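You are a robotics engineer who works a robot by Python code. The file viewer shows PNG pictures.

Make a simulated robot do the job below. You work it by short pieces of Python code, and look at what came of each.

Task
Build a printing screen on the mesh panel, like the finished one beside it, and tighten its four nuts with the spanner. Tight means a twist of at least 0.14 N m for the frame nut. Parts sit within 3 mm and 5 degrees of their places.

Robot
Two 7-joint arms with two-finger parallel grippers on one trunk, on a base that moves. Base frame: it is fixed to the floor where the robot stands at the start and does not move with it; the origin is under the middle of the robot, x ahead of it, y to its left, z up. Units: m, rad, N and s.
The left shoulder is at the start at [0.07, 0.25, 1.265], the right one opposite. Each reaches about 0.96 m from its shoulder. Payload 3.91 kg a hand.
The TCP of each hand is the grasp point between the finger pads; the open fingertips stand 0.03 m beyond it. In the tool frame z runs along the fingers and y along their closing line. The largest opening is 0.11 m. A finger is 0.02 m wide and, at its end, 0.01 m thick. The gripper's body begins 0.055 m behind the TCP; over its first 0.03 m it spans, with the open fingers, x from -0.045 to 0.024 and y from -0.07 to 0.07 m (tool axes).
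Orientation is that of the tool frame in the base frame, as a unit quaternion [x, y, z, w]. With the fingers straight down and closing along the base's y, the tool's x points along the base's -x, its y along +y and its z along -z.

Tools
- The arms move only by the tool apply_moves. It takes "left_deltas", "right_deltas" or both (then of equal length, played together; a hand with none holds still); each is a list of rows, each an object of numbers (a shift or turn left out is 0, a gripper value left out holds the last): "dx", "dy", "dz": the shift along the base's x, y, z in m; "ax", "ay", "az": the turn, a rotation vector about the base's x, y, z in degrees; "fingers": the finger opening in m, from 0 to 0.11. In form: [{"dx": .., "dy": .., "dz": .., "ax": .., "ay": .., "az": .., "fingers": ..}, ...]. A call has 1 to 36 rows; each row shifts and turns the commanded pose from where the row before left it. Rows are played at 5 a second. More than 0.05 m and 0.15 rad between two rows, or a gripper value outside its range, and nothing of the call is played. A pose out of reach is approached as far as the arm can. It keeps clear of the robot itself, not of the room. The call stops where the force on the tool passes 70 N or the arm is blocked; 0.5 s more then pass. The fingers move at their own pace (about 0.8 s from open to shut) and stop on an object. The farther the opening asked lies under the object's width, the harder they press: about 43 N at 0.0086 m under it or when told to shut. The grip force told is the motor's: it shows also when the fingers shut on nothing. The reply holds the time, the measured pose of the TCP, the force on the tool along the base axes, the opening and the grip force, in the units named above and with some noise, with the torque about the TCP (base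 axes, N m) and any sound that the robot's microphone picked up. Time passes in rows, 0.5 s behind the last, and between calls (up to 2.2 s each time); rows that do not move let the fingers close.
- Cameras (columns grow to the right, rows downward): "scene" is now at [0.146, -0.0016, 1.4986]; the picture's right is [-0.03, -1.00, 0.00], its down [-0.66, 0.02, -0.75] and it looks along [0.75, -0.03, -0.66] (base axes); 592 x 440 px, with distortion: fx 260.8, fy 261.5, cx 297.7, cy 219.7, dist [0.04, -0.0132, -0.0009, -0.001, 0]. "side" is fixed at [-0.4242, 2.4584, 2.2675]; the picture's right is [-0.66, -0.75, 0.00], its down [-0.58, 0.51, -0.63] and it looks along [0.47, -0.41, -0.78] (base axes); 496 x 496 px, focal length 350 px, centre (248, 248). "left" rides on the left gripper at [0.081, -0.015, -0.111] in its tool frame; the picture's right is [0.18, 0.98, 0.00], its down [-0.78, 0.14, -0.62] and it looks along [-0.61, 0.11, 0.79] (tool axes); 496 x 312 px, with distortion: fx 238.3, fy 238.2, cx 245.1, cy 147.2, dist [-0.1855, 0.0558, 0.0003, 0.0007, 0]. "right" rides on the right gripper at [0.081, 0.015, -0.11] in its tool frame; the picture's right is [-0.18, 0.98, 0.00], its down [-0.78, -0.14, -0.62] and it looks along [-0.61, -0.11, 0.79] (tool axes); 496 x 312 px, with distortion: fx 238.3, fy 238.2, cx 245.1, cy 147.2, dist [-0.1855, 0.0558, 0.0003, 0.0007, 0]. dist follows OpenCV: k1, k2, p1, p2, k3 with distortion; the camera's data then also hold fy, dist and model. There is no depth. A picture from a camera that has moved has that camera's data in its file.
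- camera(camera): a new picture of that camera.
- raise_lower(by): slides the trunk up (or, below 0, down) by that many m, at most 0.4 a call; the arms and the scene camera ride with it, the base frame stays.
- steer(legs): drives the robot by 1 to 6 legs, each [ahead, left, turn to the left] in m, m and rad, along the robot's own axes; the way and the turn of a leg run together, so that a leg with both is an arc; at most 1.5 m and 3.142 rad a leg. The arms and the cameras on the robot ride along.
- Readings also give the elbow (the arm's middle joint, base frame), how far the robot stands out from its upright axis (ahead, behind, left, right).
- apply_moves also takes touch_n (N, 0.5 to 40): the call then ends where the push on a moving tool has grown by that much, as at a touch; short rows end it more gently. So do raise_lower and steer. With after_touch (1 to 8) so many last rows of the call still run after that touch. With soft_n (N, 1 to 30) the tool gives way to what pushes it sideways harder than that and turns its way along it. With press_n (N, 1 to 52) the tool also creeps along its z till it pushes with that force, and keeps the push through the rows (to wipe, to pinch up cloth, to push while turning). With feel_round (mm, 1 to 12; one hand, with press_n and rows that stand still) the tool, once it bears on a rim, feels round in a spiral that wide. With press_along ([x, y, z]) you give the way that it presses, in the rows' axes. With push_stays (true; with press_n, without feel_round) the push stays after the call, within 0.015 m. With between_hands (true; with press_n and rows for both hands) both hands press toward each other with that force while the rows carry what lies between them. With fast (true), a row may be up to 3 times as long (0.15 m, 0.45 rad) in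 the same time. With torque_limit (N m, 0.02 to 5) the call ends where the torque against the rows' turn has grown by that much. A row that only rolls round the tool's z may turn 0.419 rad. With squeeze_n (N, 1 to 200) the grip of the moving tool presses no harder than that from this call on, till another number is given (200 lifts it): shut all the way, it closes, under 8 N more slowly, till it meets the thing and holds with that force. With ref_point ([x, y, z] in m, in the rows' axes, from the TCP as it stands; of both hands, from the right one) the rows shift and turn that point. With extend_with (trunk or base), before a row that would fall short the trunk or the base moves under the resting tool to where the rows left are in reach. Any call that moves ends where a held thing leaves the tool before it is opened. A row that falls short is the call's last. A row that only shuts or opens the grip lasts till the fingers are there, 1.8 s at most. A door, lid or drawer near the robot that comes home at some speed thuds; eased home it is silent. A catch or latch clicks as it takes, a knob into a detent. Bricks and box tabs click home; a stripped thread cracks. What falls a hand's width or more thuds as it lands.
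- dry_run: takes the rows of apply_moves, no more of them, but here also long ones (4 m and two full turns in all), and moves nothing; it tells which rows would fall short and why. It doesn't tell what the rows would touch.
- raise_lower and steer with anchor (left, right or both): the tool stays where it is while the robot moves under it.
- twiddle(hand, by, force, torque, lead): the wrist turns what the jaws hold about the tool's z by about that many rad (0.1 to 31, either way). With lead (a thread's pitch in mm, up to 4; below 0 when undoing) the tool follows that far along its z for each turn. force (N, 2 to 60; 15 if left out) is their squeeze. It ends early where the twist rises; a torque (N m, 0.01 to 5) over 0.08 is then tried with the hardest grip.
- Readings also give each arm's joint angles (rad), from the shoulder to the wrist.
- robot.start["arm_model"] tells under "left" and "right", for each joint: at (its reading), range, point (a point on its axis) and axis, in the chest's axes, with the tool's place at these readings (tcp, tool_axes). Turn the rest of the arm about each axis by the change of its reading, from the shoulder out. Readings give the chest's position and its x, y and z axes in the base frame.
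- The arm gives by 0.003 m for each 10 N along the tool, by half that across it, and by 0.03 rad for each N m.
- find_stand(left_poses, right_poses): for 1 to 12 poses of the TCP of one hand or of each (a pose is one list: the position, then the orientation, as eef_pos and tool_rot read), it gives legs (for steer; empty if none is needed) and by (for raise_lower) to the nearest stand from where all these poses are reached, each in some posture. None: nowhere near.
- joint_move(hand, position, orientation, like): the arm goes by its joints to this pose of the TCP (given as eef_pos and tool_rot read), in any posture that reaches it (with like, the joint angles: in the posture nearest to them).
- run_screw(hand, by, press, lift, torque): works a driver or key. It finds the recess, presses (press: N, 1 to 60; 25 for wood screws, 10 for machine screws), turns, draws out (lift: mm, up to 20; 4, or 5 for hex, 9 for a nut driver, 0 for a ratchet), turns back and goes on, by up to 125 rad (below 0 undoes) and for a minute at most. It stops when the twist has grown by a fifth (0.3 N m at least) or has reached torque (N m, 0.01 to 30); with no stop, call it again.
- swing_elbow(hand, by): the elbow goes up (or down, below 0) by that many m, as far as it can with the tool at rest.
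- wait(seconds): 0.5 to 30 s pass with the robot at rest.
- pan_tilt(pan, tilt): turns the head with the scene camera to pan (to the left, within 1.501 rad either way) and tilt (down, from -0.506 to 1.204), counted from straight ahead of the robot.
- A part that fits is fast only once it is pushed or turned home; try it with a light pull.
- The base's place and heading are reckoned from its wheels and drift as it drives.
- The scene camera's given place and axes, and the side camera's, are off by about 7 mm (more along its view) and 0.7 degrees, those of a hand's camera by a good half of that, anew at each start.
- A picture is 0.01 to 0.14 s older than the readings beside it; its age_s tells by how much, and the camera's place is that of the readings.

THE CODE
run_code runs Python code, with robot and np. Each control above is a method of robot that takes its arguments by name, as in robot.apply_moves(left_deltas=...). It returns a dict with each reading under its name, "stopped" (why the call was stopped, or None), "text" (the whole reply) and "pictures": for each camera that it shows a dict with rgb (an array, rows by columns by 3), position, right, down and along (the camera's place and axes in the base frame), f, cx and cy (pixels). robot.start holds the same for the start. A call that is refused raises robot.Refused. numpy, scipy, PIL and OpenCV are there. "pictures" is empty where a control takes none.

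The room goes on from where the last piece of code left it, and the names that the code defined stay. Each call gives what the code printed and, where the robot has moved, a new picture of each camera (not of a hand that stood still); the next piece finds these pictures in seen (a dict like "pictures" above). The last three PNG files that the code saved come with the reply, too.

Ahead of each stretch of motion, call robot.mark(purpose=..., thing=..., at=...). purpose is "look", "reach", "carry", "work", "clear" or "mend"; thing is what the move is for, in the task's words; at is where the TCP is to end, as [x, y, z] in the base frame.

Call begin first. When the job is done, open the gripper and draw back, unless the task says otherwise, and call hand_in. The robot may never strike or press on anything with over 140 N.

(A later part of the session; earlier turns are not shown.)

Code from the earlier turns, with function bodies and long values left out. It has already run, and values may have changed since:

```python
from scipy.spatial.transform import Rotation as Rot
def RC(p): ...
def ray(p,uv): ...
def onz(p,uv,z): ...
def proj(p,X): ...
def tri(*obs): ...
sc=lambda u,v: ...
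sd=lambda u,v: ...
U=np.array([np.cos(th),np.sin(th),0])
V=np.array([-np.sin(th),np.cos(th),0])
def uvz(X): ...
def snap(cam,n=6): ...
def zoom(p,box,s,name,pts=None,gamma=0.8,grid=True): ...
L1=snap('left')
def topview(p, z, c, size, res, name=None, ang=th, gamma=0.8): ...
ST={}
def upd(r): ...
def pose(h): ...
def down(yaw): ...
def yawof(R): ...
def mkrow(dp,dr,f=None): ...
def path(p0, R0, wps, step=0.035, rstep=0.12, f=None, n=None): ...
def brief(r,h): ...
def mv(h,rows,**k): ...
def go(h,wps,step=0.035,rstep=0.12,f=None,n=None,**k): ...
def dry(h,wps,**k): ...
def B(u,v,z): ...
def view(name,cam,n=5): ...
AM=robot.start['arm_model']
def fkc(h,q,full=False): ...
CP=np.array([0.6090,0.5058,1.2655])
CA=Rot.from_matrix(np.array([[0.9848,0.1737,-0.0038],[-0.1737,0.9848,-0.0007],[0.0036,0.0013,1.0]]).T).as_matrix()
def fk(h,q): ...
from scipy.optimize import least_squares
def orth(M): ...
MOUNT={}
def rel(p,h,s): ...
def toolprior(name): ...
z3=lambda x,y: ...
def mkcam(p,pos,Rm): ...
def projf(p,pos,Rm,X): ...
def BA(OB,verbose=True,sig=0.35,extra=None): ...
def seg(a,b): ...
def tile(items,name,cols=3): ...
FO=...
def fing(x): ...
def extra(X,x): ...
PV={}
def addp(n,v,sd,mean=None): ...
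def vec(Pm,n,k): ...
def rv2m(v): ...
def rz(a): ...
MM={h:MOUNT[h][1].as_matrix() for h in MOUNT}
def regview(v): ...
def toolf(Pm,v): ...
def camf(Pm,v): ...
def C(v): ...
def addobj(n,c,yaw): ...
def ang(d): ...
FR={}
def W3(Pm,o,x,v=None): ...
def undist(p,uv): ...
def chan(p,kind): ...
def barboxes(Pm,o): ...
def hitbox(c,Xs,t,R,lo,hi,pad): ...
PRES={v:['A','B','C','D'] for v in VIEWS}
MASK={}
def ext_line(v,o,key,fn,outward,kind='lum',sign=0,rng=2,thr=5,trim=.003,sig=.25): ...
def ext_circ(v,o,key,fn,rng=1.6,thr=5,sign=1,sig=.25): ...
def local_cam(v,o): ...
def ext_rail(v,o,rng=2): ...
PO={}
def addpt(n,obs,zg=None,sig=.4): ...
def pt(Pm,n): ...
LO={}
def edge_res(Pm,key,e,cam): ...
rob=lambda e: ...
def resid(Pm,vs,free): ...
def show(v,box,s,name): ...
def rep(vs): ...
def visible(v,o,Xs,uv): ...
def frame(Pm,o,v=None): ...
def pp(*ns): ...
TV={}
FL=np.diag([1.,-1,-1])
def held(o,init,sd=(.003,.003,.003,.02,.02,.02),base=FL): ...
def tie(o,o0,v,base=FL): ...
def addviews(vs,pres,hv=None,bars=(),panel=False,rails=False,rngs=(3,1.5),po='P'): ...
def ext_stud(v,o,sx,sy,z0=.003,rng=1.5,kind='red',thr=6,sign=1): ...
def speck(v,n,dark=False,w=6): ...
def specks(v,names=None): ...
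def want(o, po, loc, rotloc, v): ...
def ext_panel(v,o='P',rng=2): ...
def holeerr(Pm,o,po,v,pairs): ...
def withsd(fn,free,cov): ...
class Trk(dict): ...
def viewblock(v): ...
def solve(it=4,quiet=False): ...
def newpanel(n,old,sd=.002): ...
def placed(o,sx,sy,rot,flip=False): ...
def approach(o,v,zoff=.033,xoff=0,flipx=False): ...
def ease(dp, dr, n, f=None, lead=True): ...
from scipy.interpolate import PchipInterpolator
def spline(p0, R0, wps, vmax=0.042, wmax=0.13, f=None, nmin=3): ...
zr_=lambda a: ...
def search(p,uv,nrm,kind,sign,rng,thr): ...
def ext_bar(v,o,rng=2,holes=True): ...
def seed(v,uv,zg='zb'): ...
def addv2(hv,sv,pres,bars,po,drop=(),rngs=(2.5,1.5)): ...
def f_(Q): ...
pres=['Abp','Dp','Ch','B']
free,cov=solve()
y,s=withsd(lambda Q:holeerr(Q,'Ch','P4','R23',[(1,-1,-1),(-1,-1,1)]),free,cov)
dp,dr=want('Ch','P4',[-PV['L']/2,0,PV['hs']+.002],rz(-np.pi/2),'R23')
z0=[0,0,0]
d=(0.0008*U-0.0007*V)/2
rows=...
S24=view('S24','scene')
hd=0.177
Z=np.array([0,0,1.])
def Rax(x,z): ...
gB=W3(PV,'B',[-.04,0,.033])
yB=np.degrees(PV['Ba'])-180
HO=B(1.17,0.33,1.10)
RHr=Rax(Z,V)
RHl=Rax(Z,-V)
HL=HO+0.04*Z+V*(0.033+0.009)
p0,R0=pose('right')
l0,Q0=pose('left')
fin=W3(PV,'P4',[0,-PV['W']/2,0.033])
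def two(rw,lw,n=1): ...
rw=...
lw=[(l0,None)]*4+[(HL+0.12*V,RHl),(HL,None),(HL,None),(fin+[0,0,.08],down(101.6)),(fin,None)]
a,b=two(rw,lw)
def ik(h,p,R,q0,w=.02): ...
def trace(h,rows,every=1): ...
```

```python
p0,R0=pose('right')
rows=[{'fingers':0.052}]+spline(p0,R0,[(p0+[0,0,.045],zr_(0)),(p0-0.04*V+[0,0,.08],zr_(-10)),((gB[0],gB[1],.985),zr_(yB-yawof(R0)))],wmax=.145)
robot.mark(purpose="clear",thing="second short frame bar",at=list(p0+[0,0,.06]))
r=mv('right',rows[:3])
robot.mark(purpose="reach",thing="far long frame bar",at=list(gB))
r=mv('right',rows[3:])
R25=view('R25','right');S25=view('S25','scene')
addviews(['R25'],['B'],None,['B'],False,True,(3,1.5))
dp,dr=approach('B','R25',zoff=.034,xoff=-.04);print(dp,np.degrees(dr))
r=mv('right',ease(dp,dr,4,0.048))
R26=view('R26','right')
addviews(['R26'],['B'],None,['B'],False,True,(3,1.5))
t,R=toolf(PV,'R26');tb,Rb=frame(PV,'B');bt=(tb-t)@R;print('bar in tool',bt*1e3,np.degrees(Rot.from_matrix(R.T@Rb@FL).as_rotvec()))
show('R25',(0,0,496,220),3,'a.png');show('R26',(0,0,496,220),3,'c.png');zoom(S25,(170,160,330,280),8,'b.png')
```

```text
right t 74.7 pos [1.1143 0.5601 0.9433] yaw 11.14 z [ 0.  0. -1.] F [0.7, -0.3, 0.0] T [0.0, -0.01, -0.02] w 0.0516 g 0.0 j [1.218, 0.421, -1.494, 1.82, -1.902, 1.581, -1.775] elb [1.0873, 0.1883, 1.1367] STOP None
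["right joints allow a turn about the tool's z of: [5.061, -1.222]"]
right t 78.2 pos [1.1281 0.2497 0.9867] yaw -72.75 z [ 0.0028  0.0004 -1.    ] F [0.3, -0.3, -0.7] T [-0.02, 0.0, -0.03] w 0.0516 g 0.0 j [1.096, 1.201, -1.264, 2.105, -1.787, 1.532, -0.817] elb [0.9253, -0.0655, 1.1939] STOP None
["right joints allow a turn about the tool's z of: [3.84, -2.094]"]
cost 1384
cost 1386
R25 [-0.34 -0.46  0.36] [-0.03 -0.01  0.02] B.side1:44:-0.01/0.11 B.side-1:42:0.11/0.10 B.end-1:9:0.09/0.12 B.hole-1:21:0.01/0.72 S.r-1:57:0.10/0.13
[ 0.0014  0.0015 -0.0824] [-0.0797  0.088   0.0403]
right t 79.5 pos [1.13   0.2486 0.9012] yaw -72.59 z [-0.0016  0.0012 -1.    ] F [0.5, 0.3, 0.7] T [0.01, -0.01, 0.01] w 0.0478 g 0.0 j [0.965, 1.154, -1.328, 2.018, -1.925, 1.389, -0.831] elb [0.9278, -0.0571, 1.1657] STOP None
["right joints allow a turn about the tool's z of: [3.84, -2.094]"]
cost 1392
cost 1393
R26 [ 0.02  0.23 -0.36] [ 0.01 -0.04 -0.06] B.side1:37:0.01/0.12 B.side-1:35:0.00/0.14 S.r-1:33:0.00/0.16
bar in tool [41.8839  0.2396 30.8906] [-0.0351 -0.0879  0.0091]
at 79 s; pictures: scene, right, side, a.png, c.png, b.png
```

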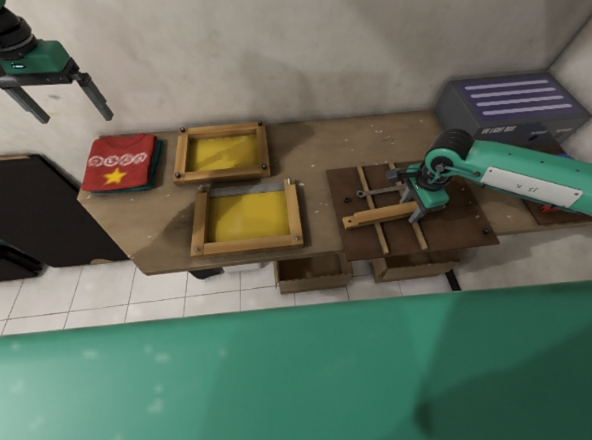

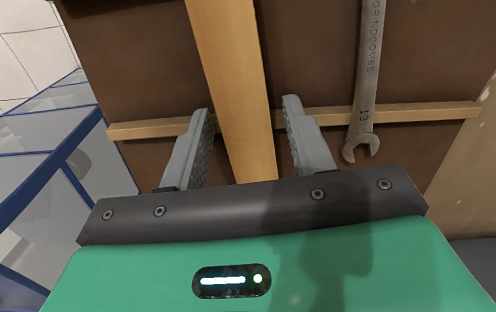

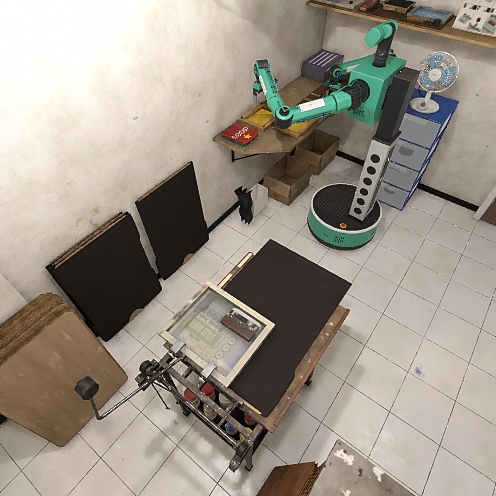

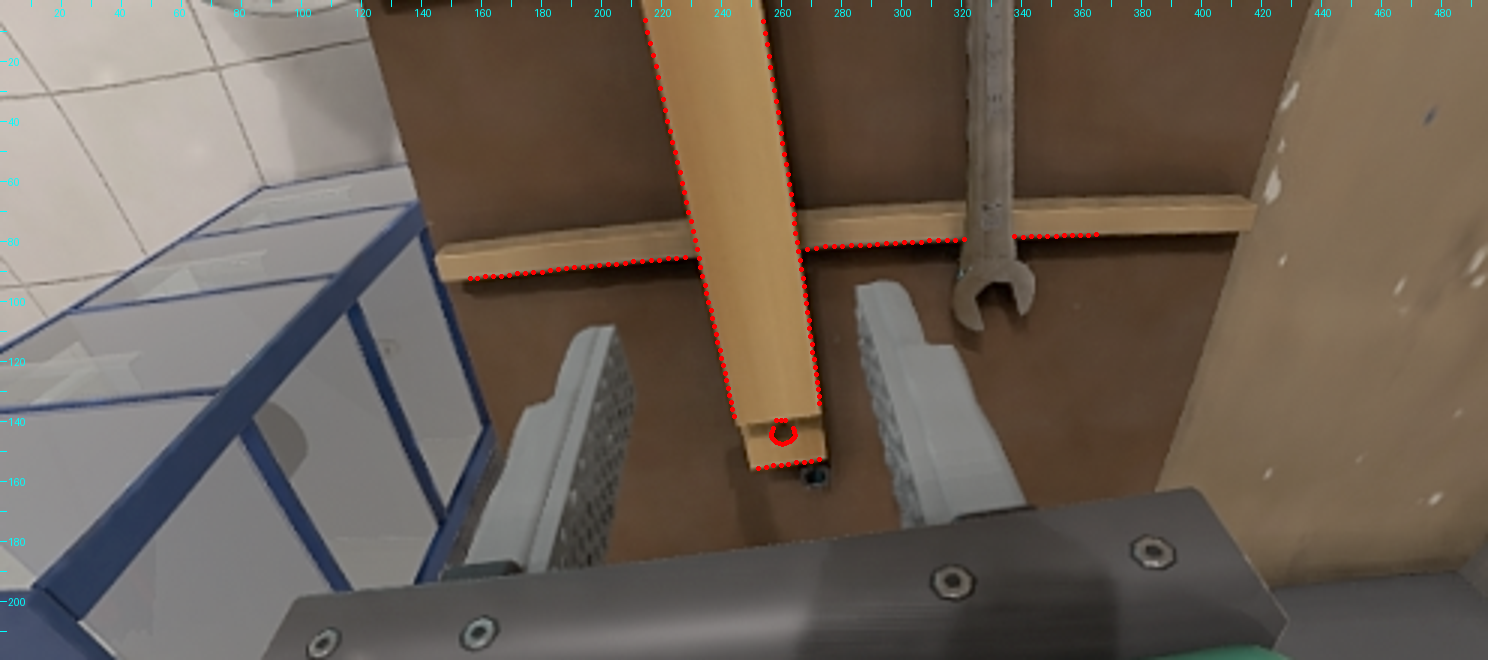

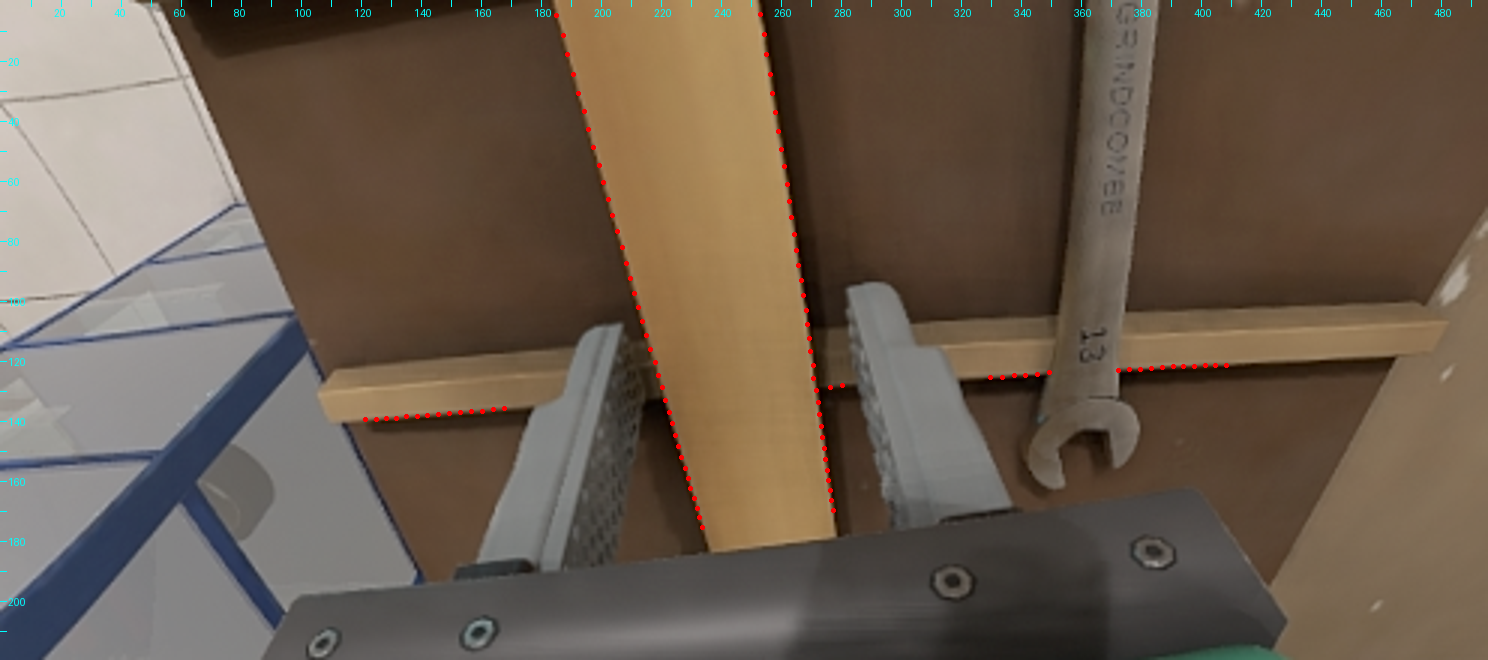

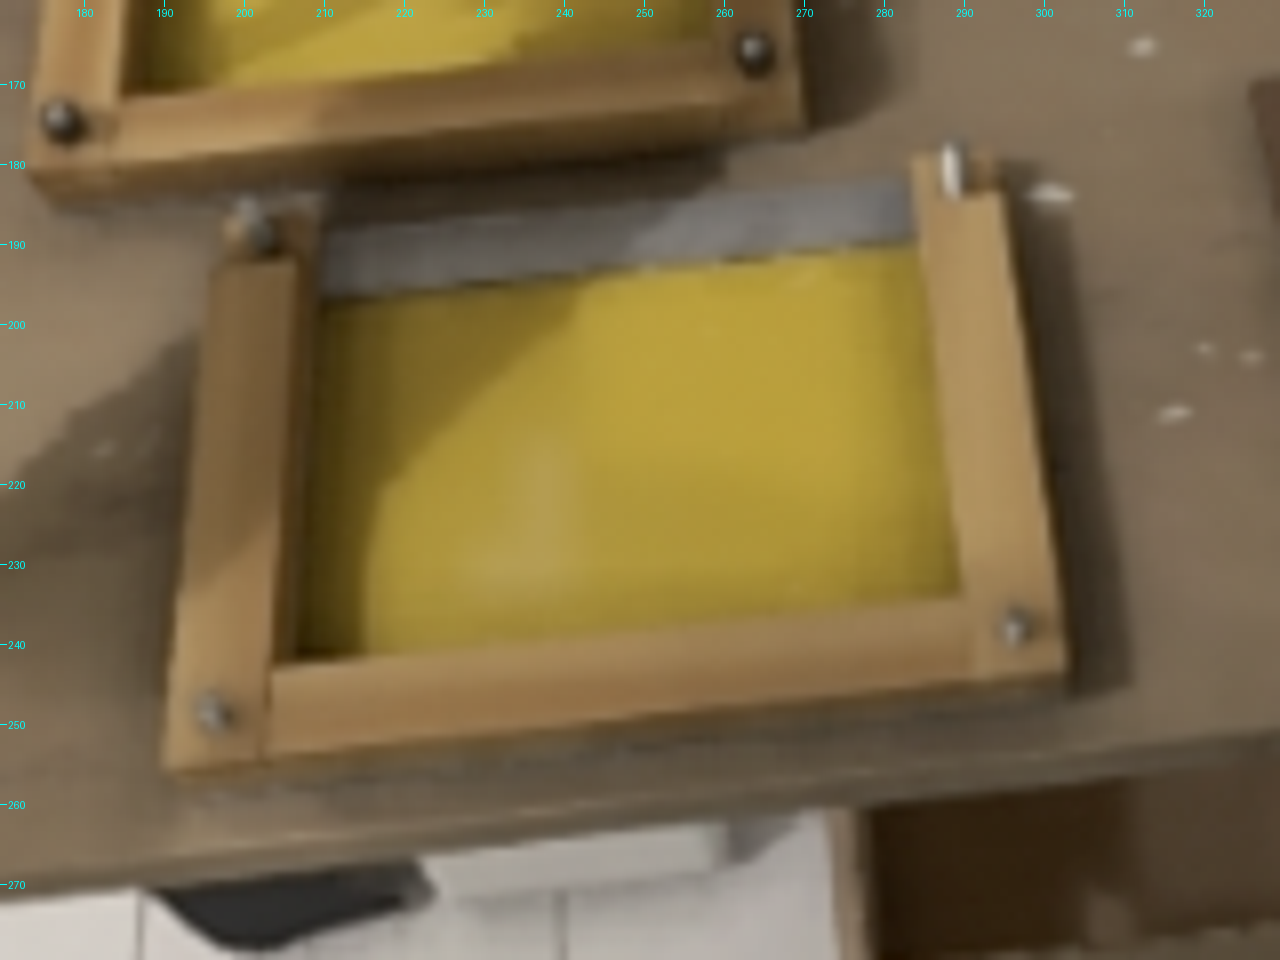

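```python
r=mv('right',[{'fingers':0.0}])
R27=view('R27','right')
held('Bh',[bt[0],0,bt[2],0,0,0]);tie('Bh','B','R26')
addviews(['R27'],['Bh'],None,['Bh'],False,True,(1.5,));pp(*[f'hBh{i}' for i in range(6)])
def spline(p0,R0,wps,vmax=.042,wmax=.13,f=None,nmin=3,n=None):
    Pts=np.array([np.r_[p0,0,0,0]]+[np.r_[w[0],w[1]] for w in wps])
    d=np.diff(Pts,axis=0);ln=np.maximum(np.linalg.norm(d[:,:3],axis=1)/vmax,np.linalg.norm(d[:,3:],axis=1)/wmax);s=np.r_[0,np.cumsum(ln)]
    g=PchipInterpolator(s,Pts)
    n=n or max(nmin,int(np.ceil(s[-1]+1)))
    while True:
        w=np.ones(n);w[0]=w[-1]=.5;ss=np.r_[0,np.cumsum(w)]/w.sum()*s[-1];Q=g(ss)
        Rs=Rot.from_rotvec(Q[:,3:]);dr=(Rs[1:]*Rs[:-1].inv()).as_rotvec();dp=np.diff(Q[:,:3],axis=0)
        if np.linalg.norm(dp,axis=1).max()<.049 and np.linalg.norm(dr,axis=1).max()<.148: break
        n+=1
    return [mkrow(a,np.degrees(b),f) for a,b in zip(dp,dr)]
def both(a,b,**k):
    r=upd(robot.apply_moves(right_deltas=a,left_deltas=b,**k));brief(r,'right');brief(r,'left');return r
HO=B(1.17,0.33,1.12);HL=HO+PV['hBh0']*Z+V*(PV['hBh2']+0.0095)
p0,R0=pose('right');l0,Q0=pose('left')
rvr=(RHr*R0.inv()).as_rotvec();rvl=(RHl*Q0.inv()).as_rotvec()
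b=spline(l0,Q0,[(HL+0.12*V,rvl)],f=0.06,n=19)
a=spline(p0,R0,[(p0+[0,0,.04],rvr*0),(p0+.05*V+[0,0,.12],rvr*.18),(HO,rvr)],n=len(b));print(len(a),len(b))
print(robot.dry_run(right_deltas=a,left_deltas=b)['text'])
p,R=p0,R0;low=[]
for w in a:
    p=p+[w['dx'],w['dy'],w['dz']];R=Rot.from_rotvec(np.radians([w['ax'],w['ay'],w['az']]))*R;low.append((p+R.apply([-.099,0,.031]))[2])
print(np.round(low,3))
robot.mark(purpose="carry",thing="far long frame bar",at=list(HO))
r=both(a,b)
R28=view('R28','right');L28=view('L28','left');S28=view('S28','scene')
zoom(R28,(0,0,496,230),3,'a.png');zoom(L28,(0,0,496,230),3,'b.png')
```

```text
right t 80.2 pos [1.1298 0.2485 0.9014] yaw -72.59 z [-0.0028 -0.0004 -1.    ] F [0.6, 0.4, 1.1] T [-0.01, -0.02, 0.0] w 0.029 g 43.1 j [0.967, 1.154, -1.328, 2.018, -1.923, 1.391, -0.833] elb [0.9278, -0.0571, 1.1657] STOP None
["right joints allow a turn about the tool's z of: [3.84, -2.094]"]
cost 1401
R27 [-0.08  0.39 -0.27] [ 0.01 -0.03 -0.04] Bh.side1:22:0.03/0.19 Bh.side-1:19:0.02/0.15 S.r-1:39:0.03/0.15
{'hBh0': (41.89, 0.29), 'hBh1': (0.14, 0.12), 'hBh2': (30.93, 0.44), 'hBh3': (0.15, 2.92), 'hBh4': (-1.66, 2.32), 'hBh5': (0.78, 1.47)}
19 19
every row is in reach
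[0.886 0.916 0.94  0.956 0.965 0.969 0.974 0.979 0.983 0.988 0.992 0.996 1.001 1.005 1.009 1.013 1.016 1.019 1.021]
right t 85.0 pos [1.0867 0.5496 1.1226] yaw -78.98 z [-0.1912  0.9815 -0.0034] F [-0.6, -0.3, -1.9] T [-0.01, 0.0, -0.01] w 0.029 g 43.3 j [0.7, 0.785, -0.887, 2.047, -0.862, 0.642, -1.155] elb [0.9599, 0.0384, 1.0452] STOP None
["left joints allow a turn about the tool's z of: [5.411, -1.396]", "right joints allow a turn about the tool's z of: [5.76, -2.094]"]
left t 85.0 pos [1.0538 0.705  1.164 ] yaw -258.75 z [ 0.1951 -0.9808  0.002 ] F [-0.1, -0.1, 0.9] T [-0.02, 0.0, 0.01] w 0.0594 g 0.1 j [0.621, 0.958, -0.693, 2.108, 2.423, -0.728, 1.965] elb [0.7228, 1.1012, 1.0766] STOP None
["left joints allow a turn about the tool's z of: [5.411, -1.396]", "right joints allow a turn about the tool's z of: [5.76, -2.094]"]
at 85 s; pictures: scene, right, left, side, a.png, b.png
```

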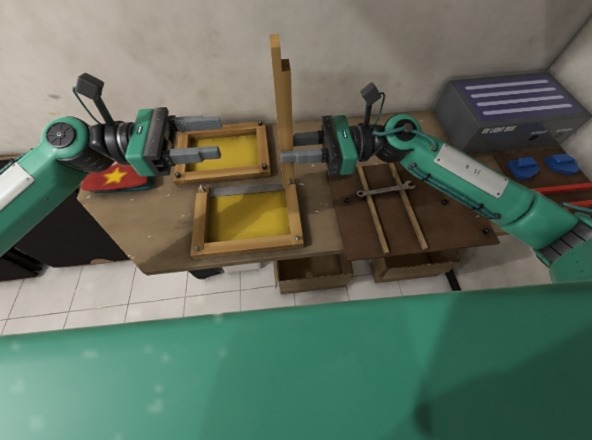

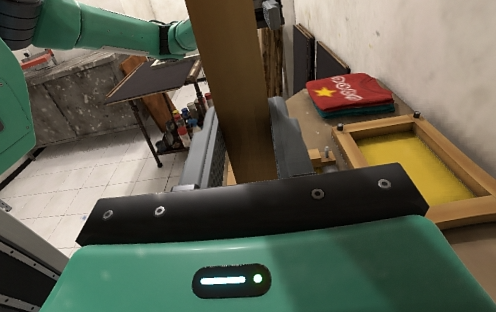

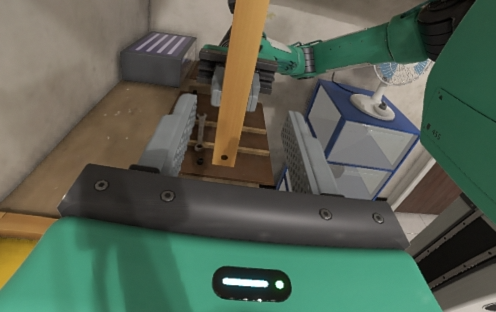

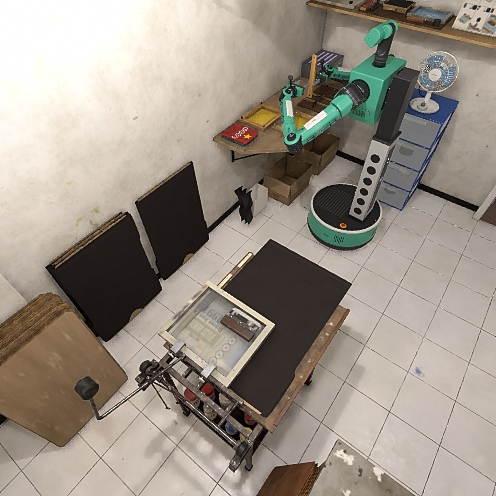

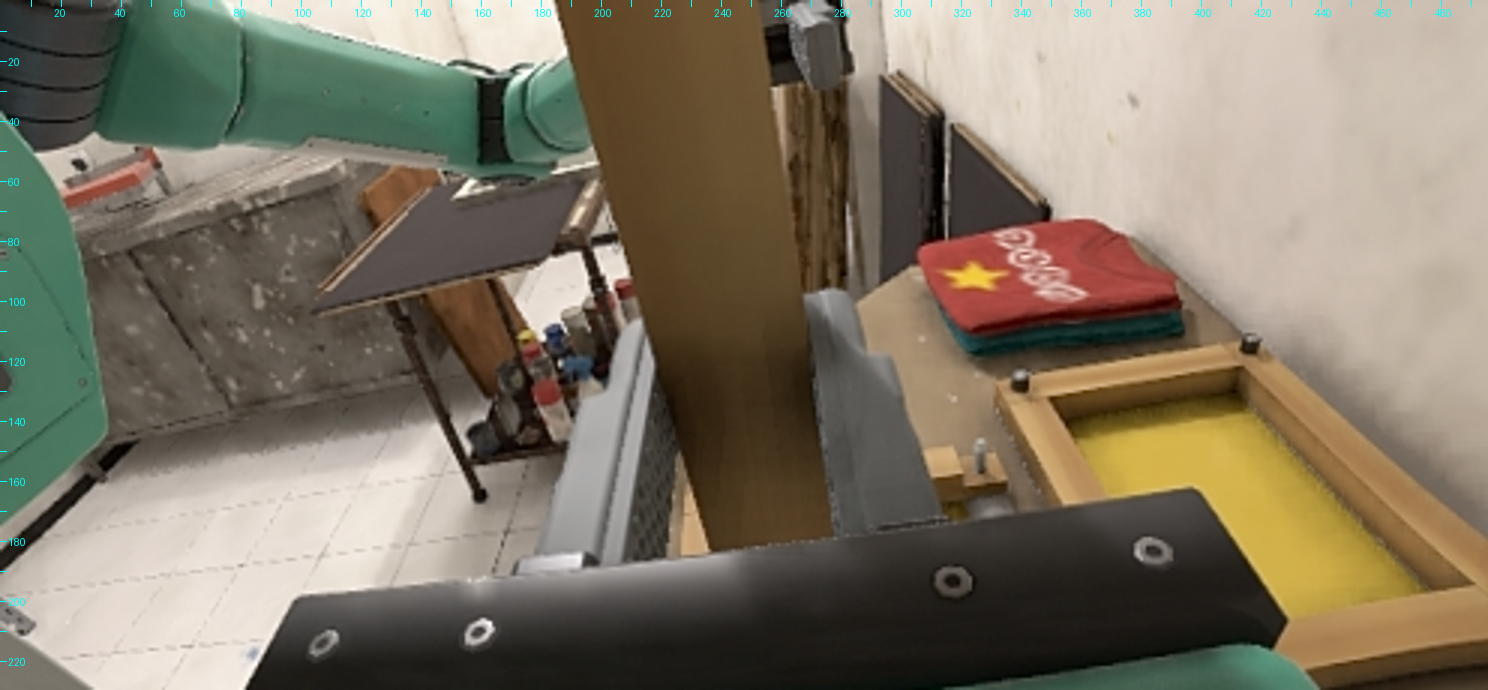

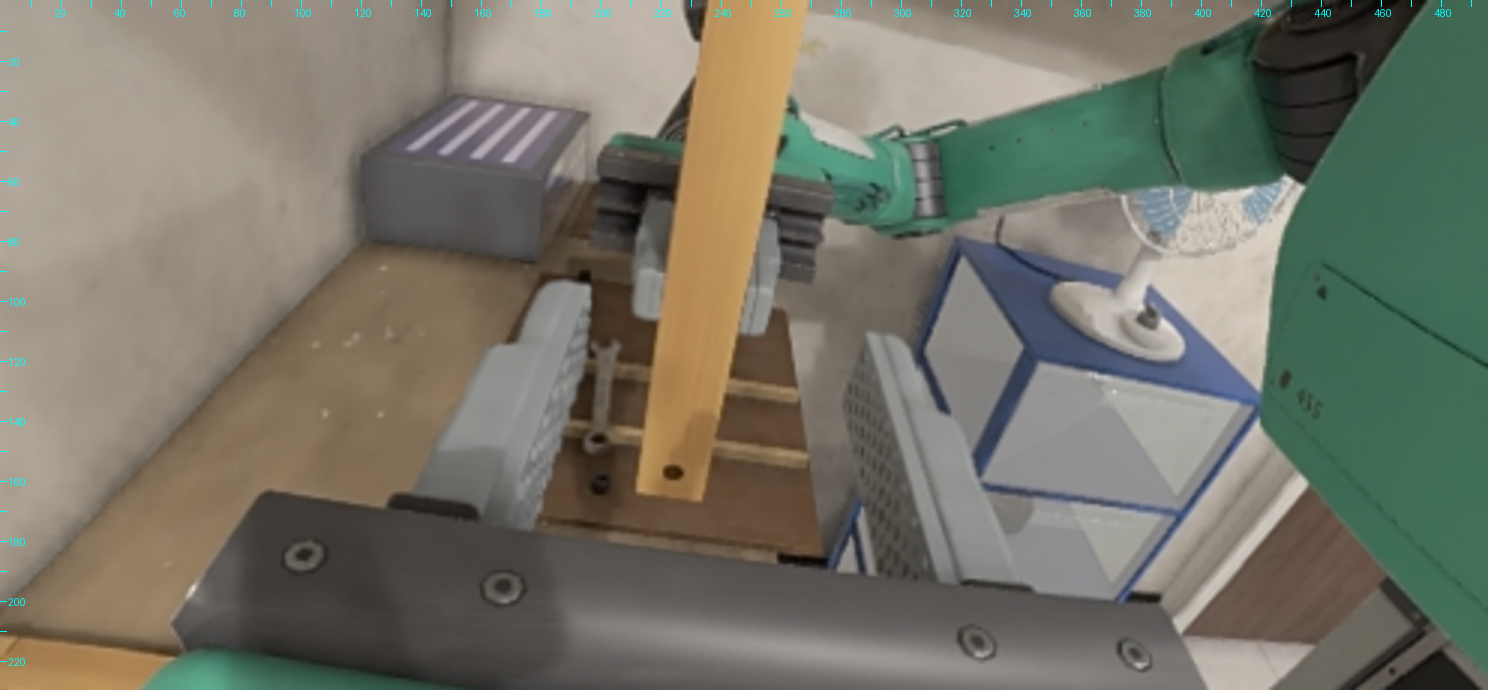

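```python
tl=tile([(L1,(125,80,170,125),10),(L28,(165,85,210,130),10),(L1,(305,108,350,153),10),(L28,(272,102,317,147),10)],'a.png',cols=2)
for w in (0.1102,0.0594):
    Xt=np.array([[0.01,-w/2-.0006,0.03],[-0.01,-w/2-.0006,0.03],[0.01,w/2+.0006,0.03],[-0.01,w/2+.0006,0.03]]);m=vec(PV,'mleft',6)
    print(w,projf(L1,MOUNT['left'][0]+m[:3],rv2m(m[3:])@MM['left'],Xt).round(1).tolist())
zl=zoom(L28,(90,70,280,180),7,'b.png');zs=zoom(S28,(240,25,360,195),7,'c.png')
```

```text
0.1102 [[158.7, 88.9], [159.2, 115.1], [321.7, 115.7], [311.9, 138.5]]
0.0594 [[197.1, 94.5], [195.0, 120.3], [287.1, 109.4], [279.2, 133.3]]
at 85 s; pictures: a.png, b.png, c.png
```

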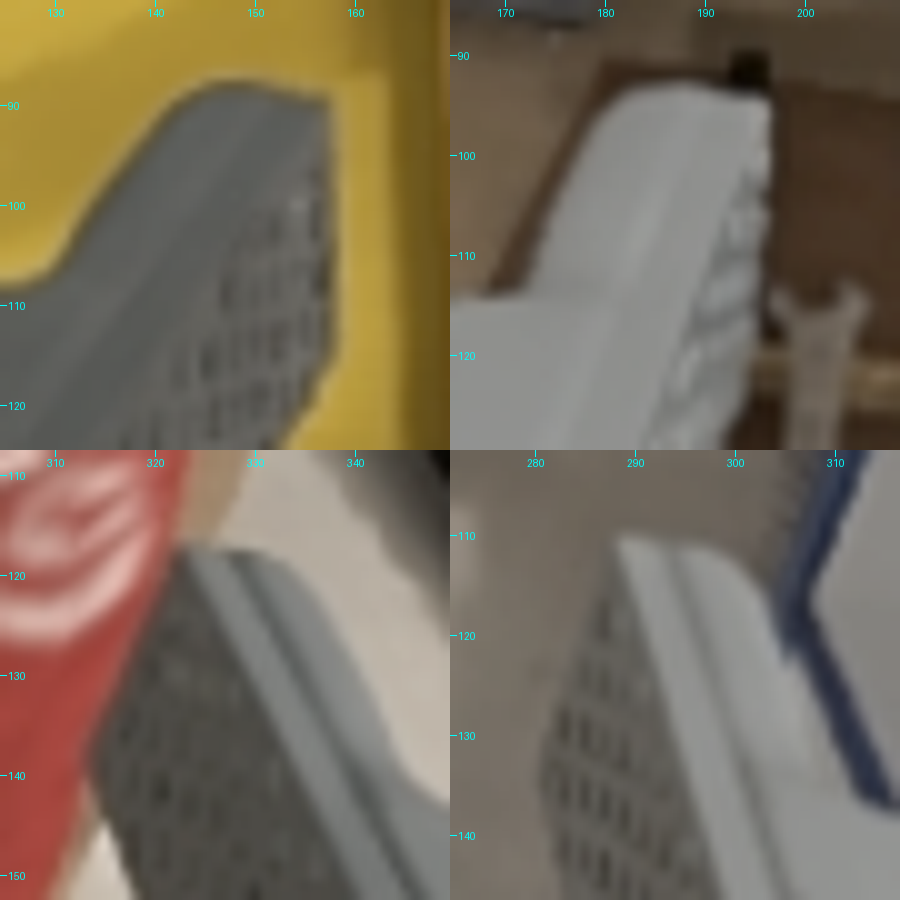

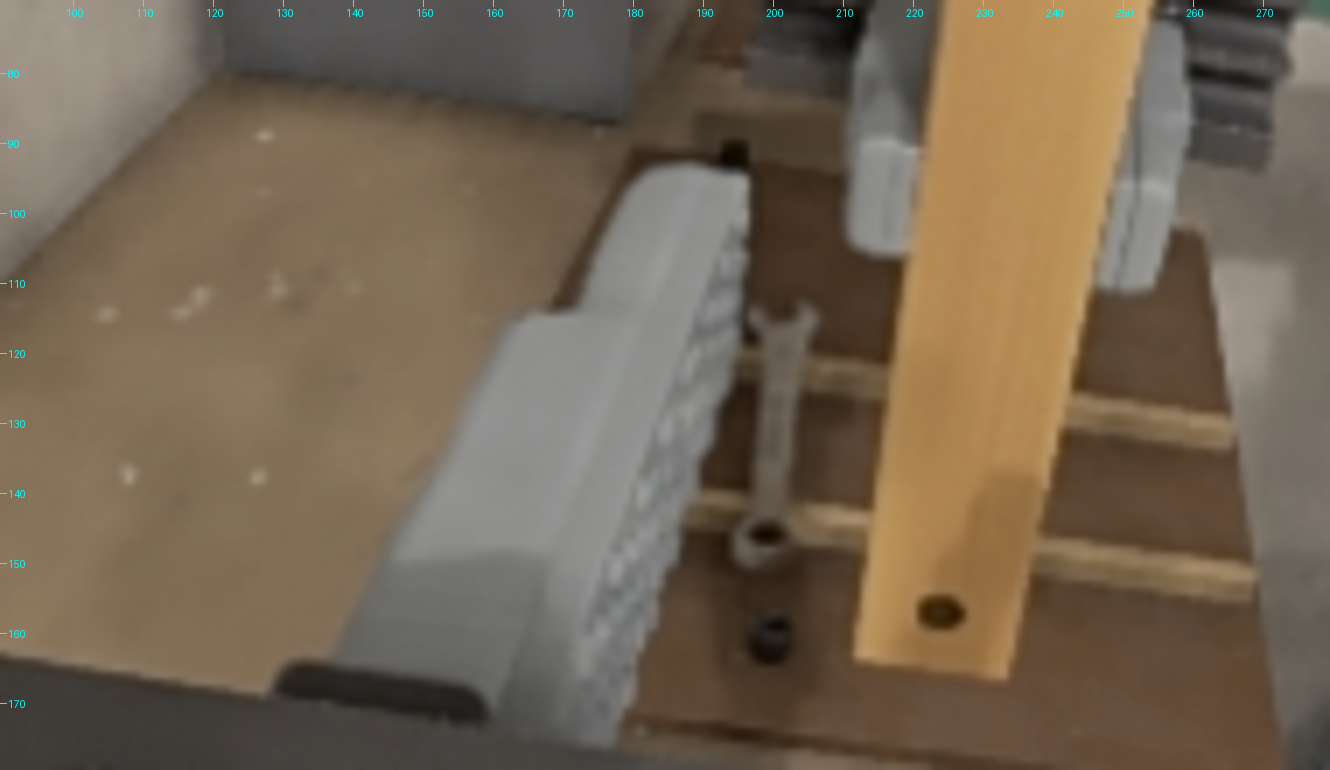

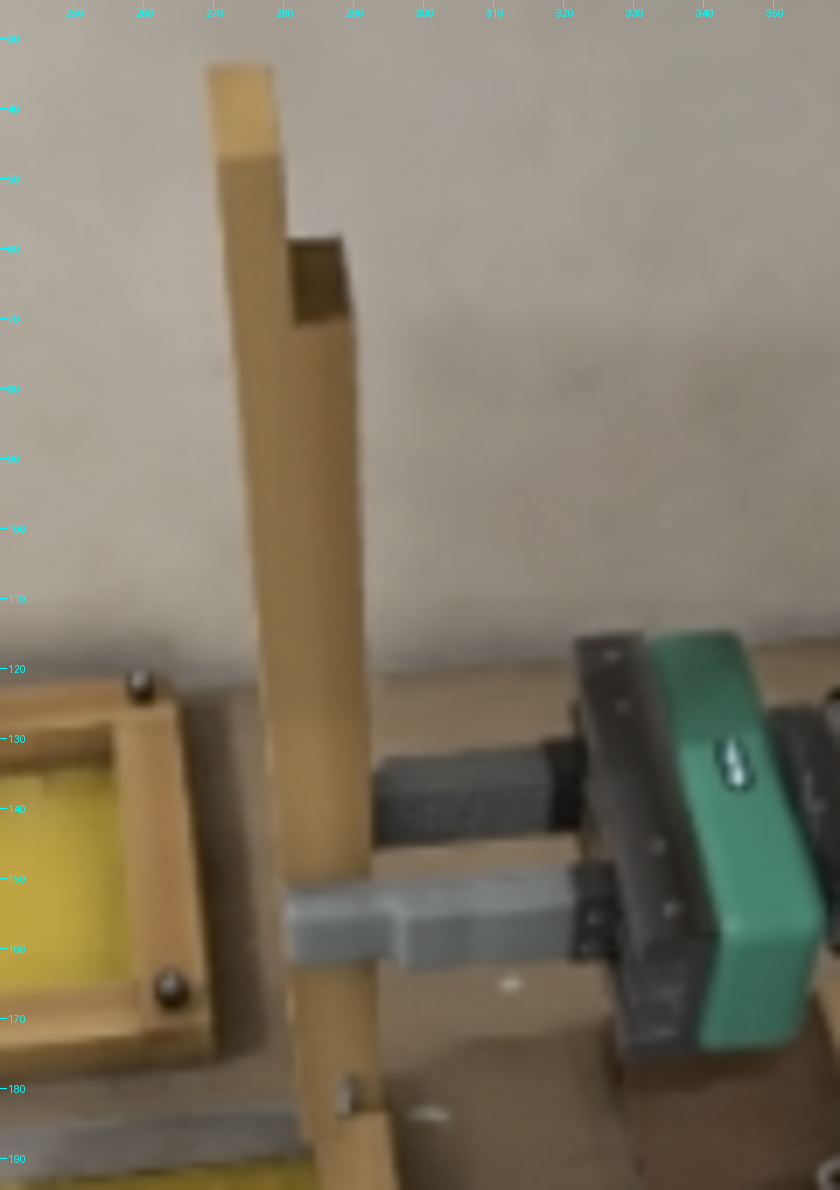

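```python
FO['left']=[(.11,-1,1,(157.6,88.6)),(.11,-1,-1,(158.3,114.7)),(.11,1,1,(322.3,116.3)),(.11,1,-1,(312.7,138.3)),(.0597,-1,1,(196.5,94.0)),(.0597,-1,-1,(194.9,120.5)),(.0597,1,1,(287.8,109.8)),(.0597,1,-1,(280.1,133.8))]
for v in ('R28','L28','S28'): regview(v);PRES[v]=['Bh']
TV['L28']=TV['S28']='R28'
for u in ((129,474),(258,477),(105,315),(265,135)):
    n=seed('L28',zl(*u))
for v in ('S28','S25','S22','S19','S10','S3','R10','R11','R25','R3','R12'):
    if f'v{v}_0' in PV: specks(v,[n for n in PO if 'L28' in PO[n]['obs']])
specks('S28');specks('L28');specks('R28')
solve()
MASK['L28']=[[(205,55),(275,55),(275,115),(205,115)]];MASK['S28']=[[(275,128),(330,128),(330,260),(275,260)]]
for rng in (2.5,1.5):
    for v in ('R28','L28','S28'): ext_bar(v,'Bh',rng)
    solve()
rep(['R28','L28','S28']);pp(*[f'mleft{i}' for i in range(6)]);pp(*[f'hBh{i}' for i in range(6)])
print([(n,list(PO[n]['obs'])) for n in PO if 'L28' in PO[n]['obs']])
tb,Rb=frame(PV,'Bh','R28');t,R=toolf(PV,'L28')
tw=tb+Rb@np.array([0,0,-(0.033-PV['bh'])]);dp=tw-t;dr=Rot.from_matrix(Rb@R.T).as_rotvec();print(dp,np.degrees(dr))
robot.mark(purpose="reach",thing="far long frame bar",at=list(tw))
rows=[mkrow(dp*w,np.degrees(dr)*w2,0.05) for w,w2 in ((.2,.4),(.3,.4),(.25,.2),(.17,0),(.08,0))]
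r=mv('left',rows)
L29=view('L29','left');R29=view('R29','right');S29=view('S29','scene')
zoom(R29,(120,0,380,200),5,'a.png');zoom(L29,(120,0,380,200),5,'b.png')
```

```text
cost 1448
cost 1498
cost 1493
R28 [-0.18 -0.58 -0.03] [-0.01 -0.02 -0.02] Bh.side1:29:0.01/0.40 Bh.side-1:20:0.19/0.49
L28 [ 0.2   0.28 -0.24] [0.01 0.04 0.01] Bh.side1:32:0.01/0.15 Bh.side-1:31:-0.00/0.31 Bh.end-1:9:-0.10/0.13 Bh.hole-1:24:-0.11/0.08
S28 [-0.03 -0.04 -0.31] [-0.05  0.06 -0.01] Bh.side1:30:-0.10/0.15 Bh.top1:29:0.00/0.33 Bh.end1:10:-0.06/0.15 Bh.side-1:38:0.10/0.31
{'mleft0': (-0.8, 0.44), 'mleft1': (2.35, 0.3), 'mleft2': (1.12, 0.42), 'mleft3': (-1.99, 1.57), 'mleft4': (0.62, 1.74), 'mleft5': (-8.07, 1.29)}
{'hBh0': (41.97, 0.27), 'hBh1': (0.22, 0.11), 'hBh2': (30.5, 0.34), 'hBh3': (-0.76, 2.71), 'hBh4': (-1.19, 1.65), 'hBh5': (-0.07, 1.01)}
[('sp113', ['L28', 'S19', 'S10', 'S3']), ('sp114', ['L28', 'S19', 'S10', 'S3']), ('sp115', ['L28', 'S19', 'S10', 'S3', 'R10']), ('sp116', ['L28', 'S28', 'S19', 'S3', 'R11', 'R25', 'R12'])]
[ 0.0252 -0.1168  0.0009] [-0.3197  0.171  -0.4189]
left t 86.5 pos [1.0795 0.5878 1.1647] yaw -259.45 z [ 0.1832 -0.9831  0.0036] F [0.2, 0.2, -0.9] T [0.02, 0.0, -0.02] w 0.0495 g 0.1 j [0.846, 0.733, -0.979, 2.087, 2.154, -0.511, 2.189] elb [0.8167, 1.0535, 1.0686] STOP None
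["left joints allow a turn about the tool's z of: [5.411, -1.396]"]
at 86 s; pictures: scene, left, side, a.png, b.png
```

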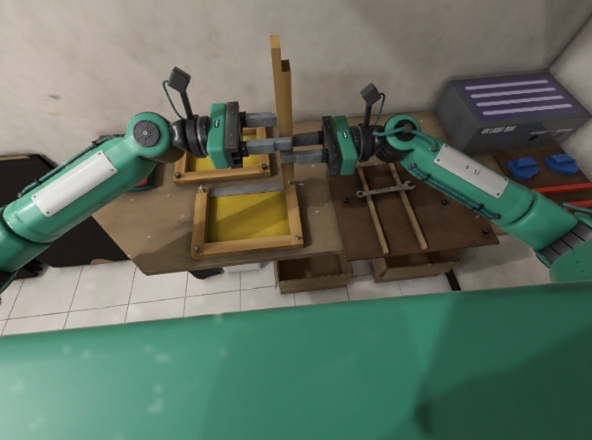

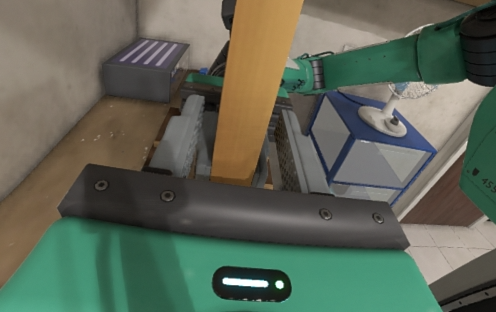

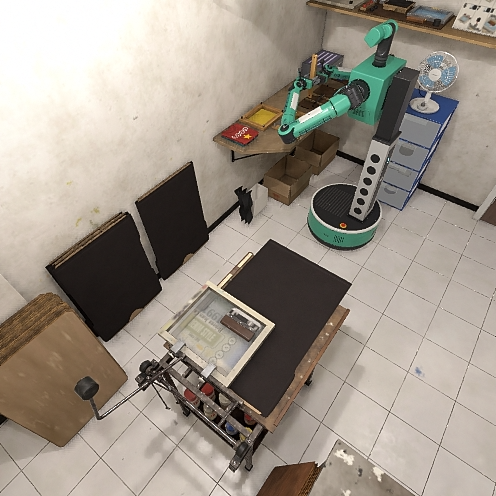

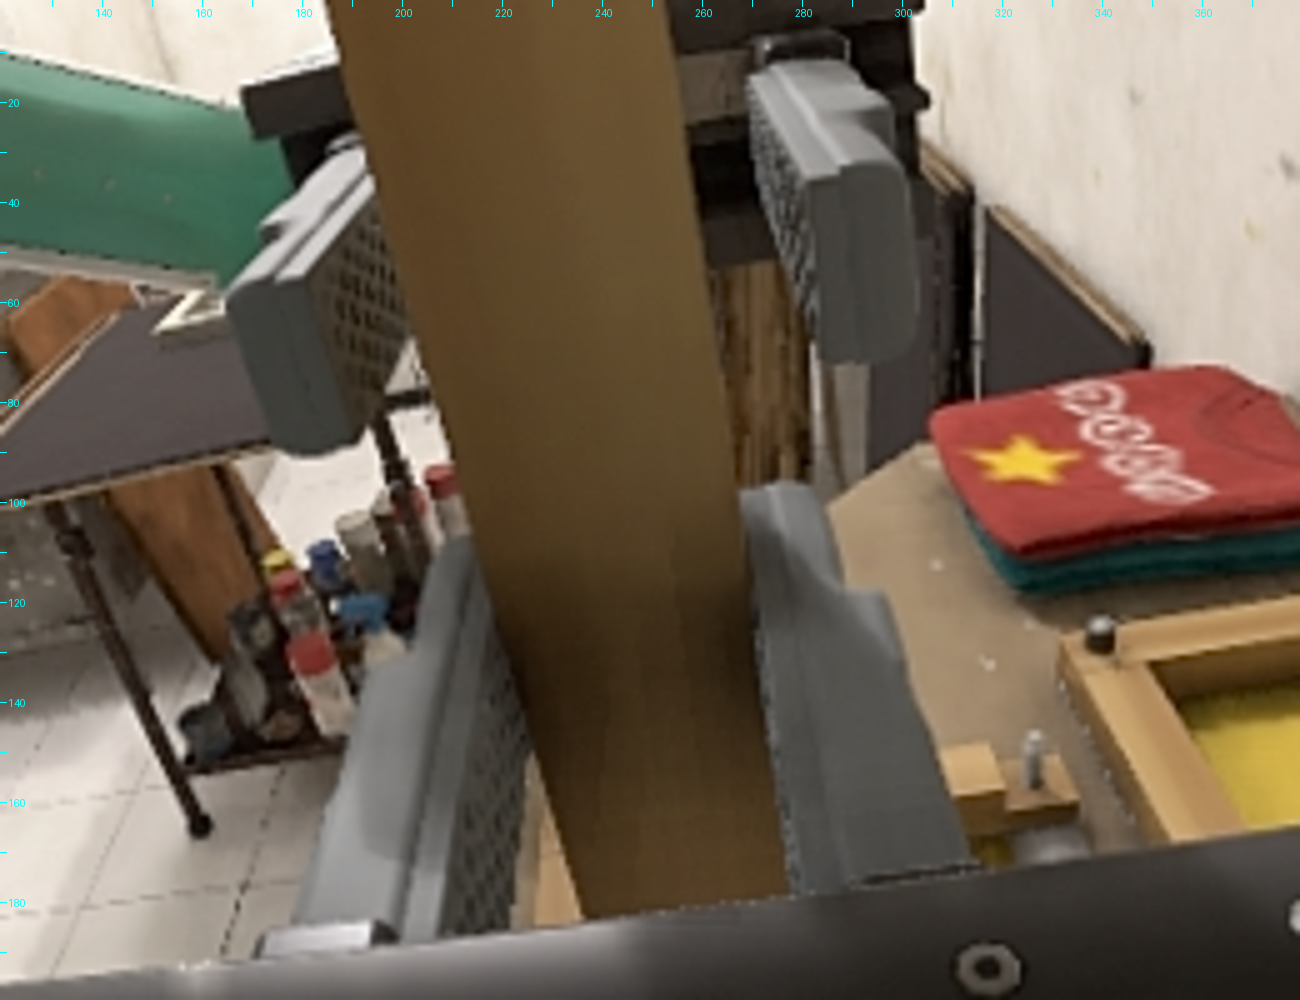

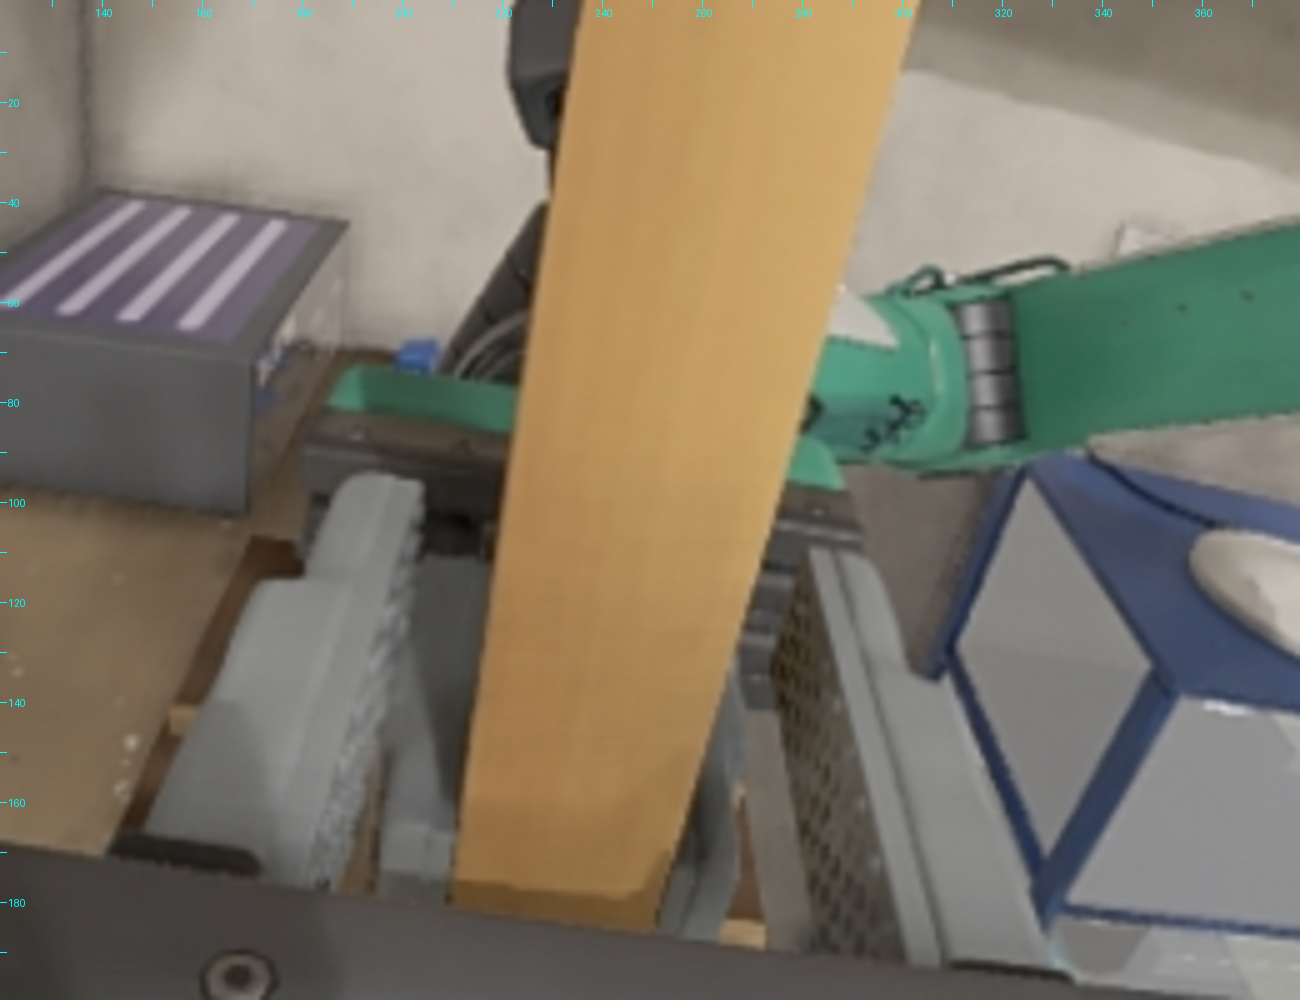

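```python
for v in ('R29','L29'): regview(v);PRES[v]=['Bh']
TV['L29']='R29'
FR['TL29']=lambda Pm,v:toolf(Pm,'L29')
w=.0495/2+.0006
for k,(sy,sx,u) in enumerate(((-1,1,(805,182)),(-1,-1,(819,365)),(1,1,(306,281)),(1,-1,(358,443)))):
    LO[('R29','TL29',k)]=(lambda Q,sx=sx,sy=sy,w=w:[sx*.01,sy*w,.03],(120+u[0]/5-.5,u[1]/5-.5),.6)
MASK['L29']=[[(190,105),(275,125),(275,190),(190,190)]]
specks('L29');specks('R29')
for rng in (2.5,1.5):
    for v in ('R29','L29'): ext_bar(v,'Bh',rng)
    solve()
rep(['R29','L29'])
print([(projf(R29,*camf(PV,'R29'),W3(PV,k[1],[x[0](PV)]))[0]-x[1]).round(2) for k,x in LO.items() if k[0]=='R29'])
t,R=toolf(PV,'L29');tb,Rb=frame(PV,'Bh','R29');bt=(tb-t)@R;print('bar in left tool',bt*1e3,np.degrees(Rot.from_matrix(R.T@Rb).as_rotvec()))
r=mv('left',[{'fingers':0.0}]);brief(r,'right')
L30=view('L30','left');R30=view('R30','right')
zz=zoom(R30,(150,0,330,130),8,'a.png');zoom(L30,(120,0,380,200),5,'b.png')
```

```text
cost 1546
cost 1530
R29 [-0.21 -0.45 -0.29] [ 0.03 -0.02  0.  ] Bh.side1:28:0.00/0.26 Bh.side-1:19:0.10/0.29
L29 [0.61 0.8  0.47] [ 0.   -0.02  0.05] Bh.side1:22:0.00/0.17 Bh.side-1:19:0.11/0.24
[array([-0.39, -0.51]), array([0.87, 0.93]), array([ 0.12, -1.41]), array([0.91, 1.1 ])]
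bar in left tool [-0.2921  0.4368  9.7339] [ 0.2681  0.1053 -0.0647]
left t 87.2 pos [1.0796 0.5877 1.1649] yaw -259.50 z [ 0.1823 -0.9832  0.0025] F [-0.6, 0.6, -0.4] T [-0.06, -0.05, -0.07] w 0.0291 g 43.5 j [0.848, 0.733, -0.979, 2.087, 2.155, -0.513, 2.19] elb [0.8165, 1.0554, 1.0709] STOP None
["left joints allow a turn about the tool's z of: [5.411, -1.396]"]
right t 87.2 pos [1.0872 0.5491 1.1226] yaw -79.04 z [-0.1901  0.9818 -0.0021] F [2.5, -0.4, -0.9] T [0.05, 0.03, 0.04] w 0.029 g 42.5 j [0.698, 0.787, -0.887, 2.047, -0.862, 0.641, -1.155] elb [0.9579, 0.036, 1.0467] STOP None
["left joints allow a turn about the tool's z of: [5.411, -1.396]"]
at 87 s; pictures: scene, right, left, side, a.png, b.png
```

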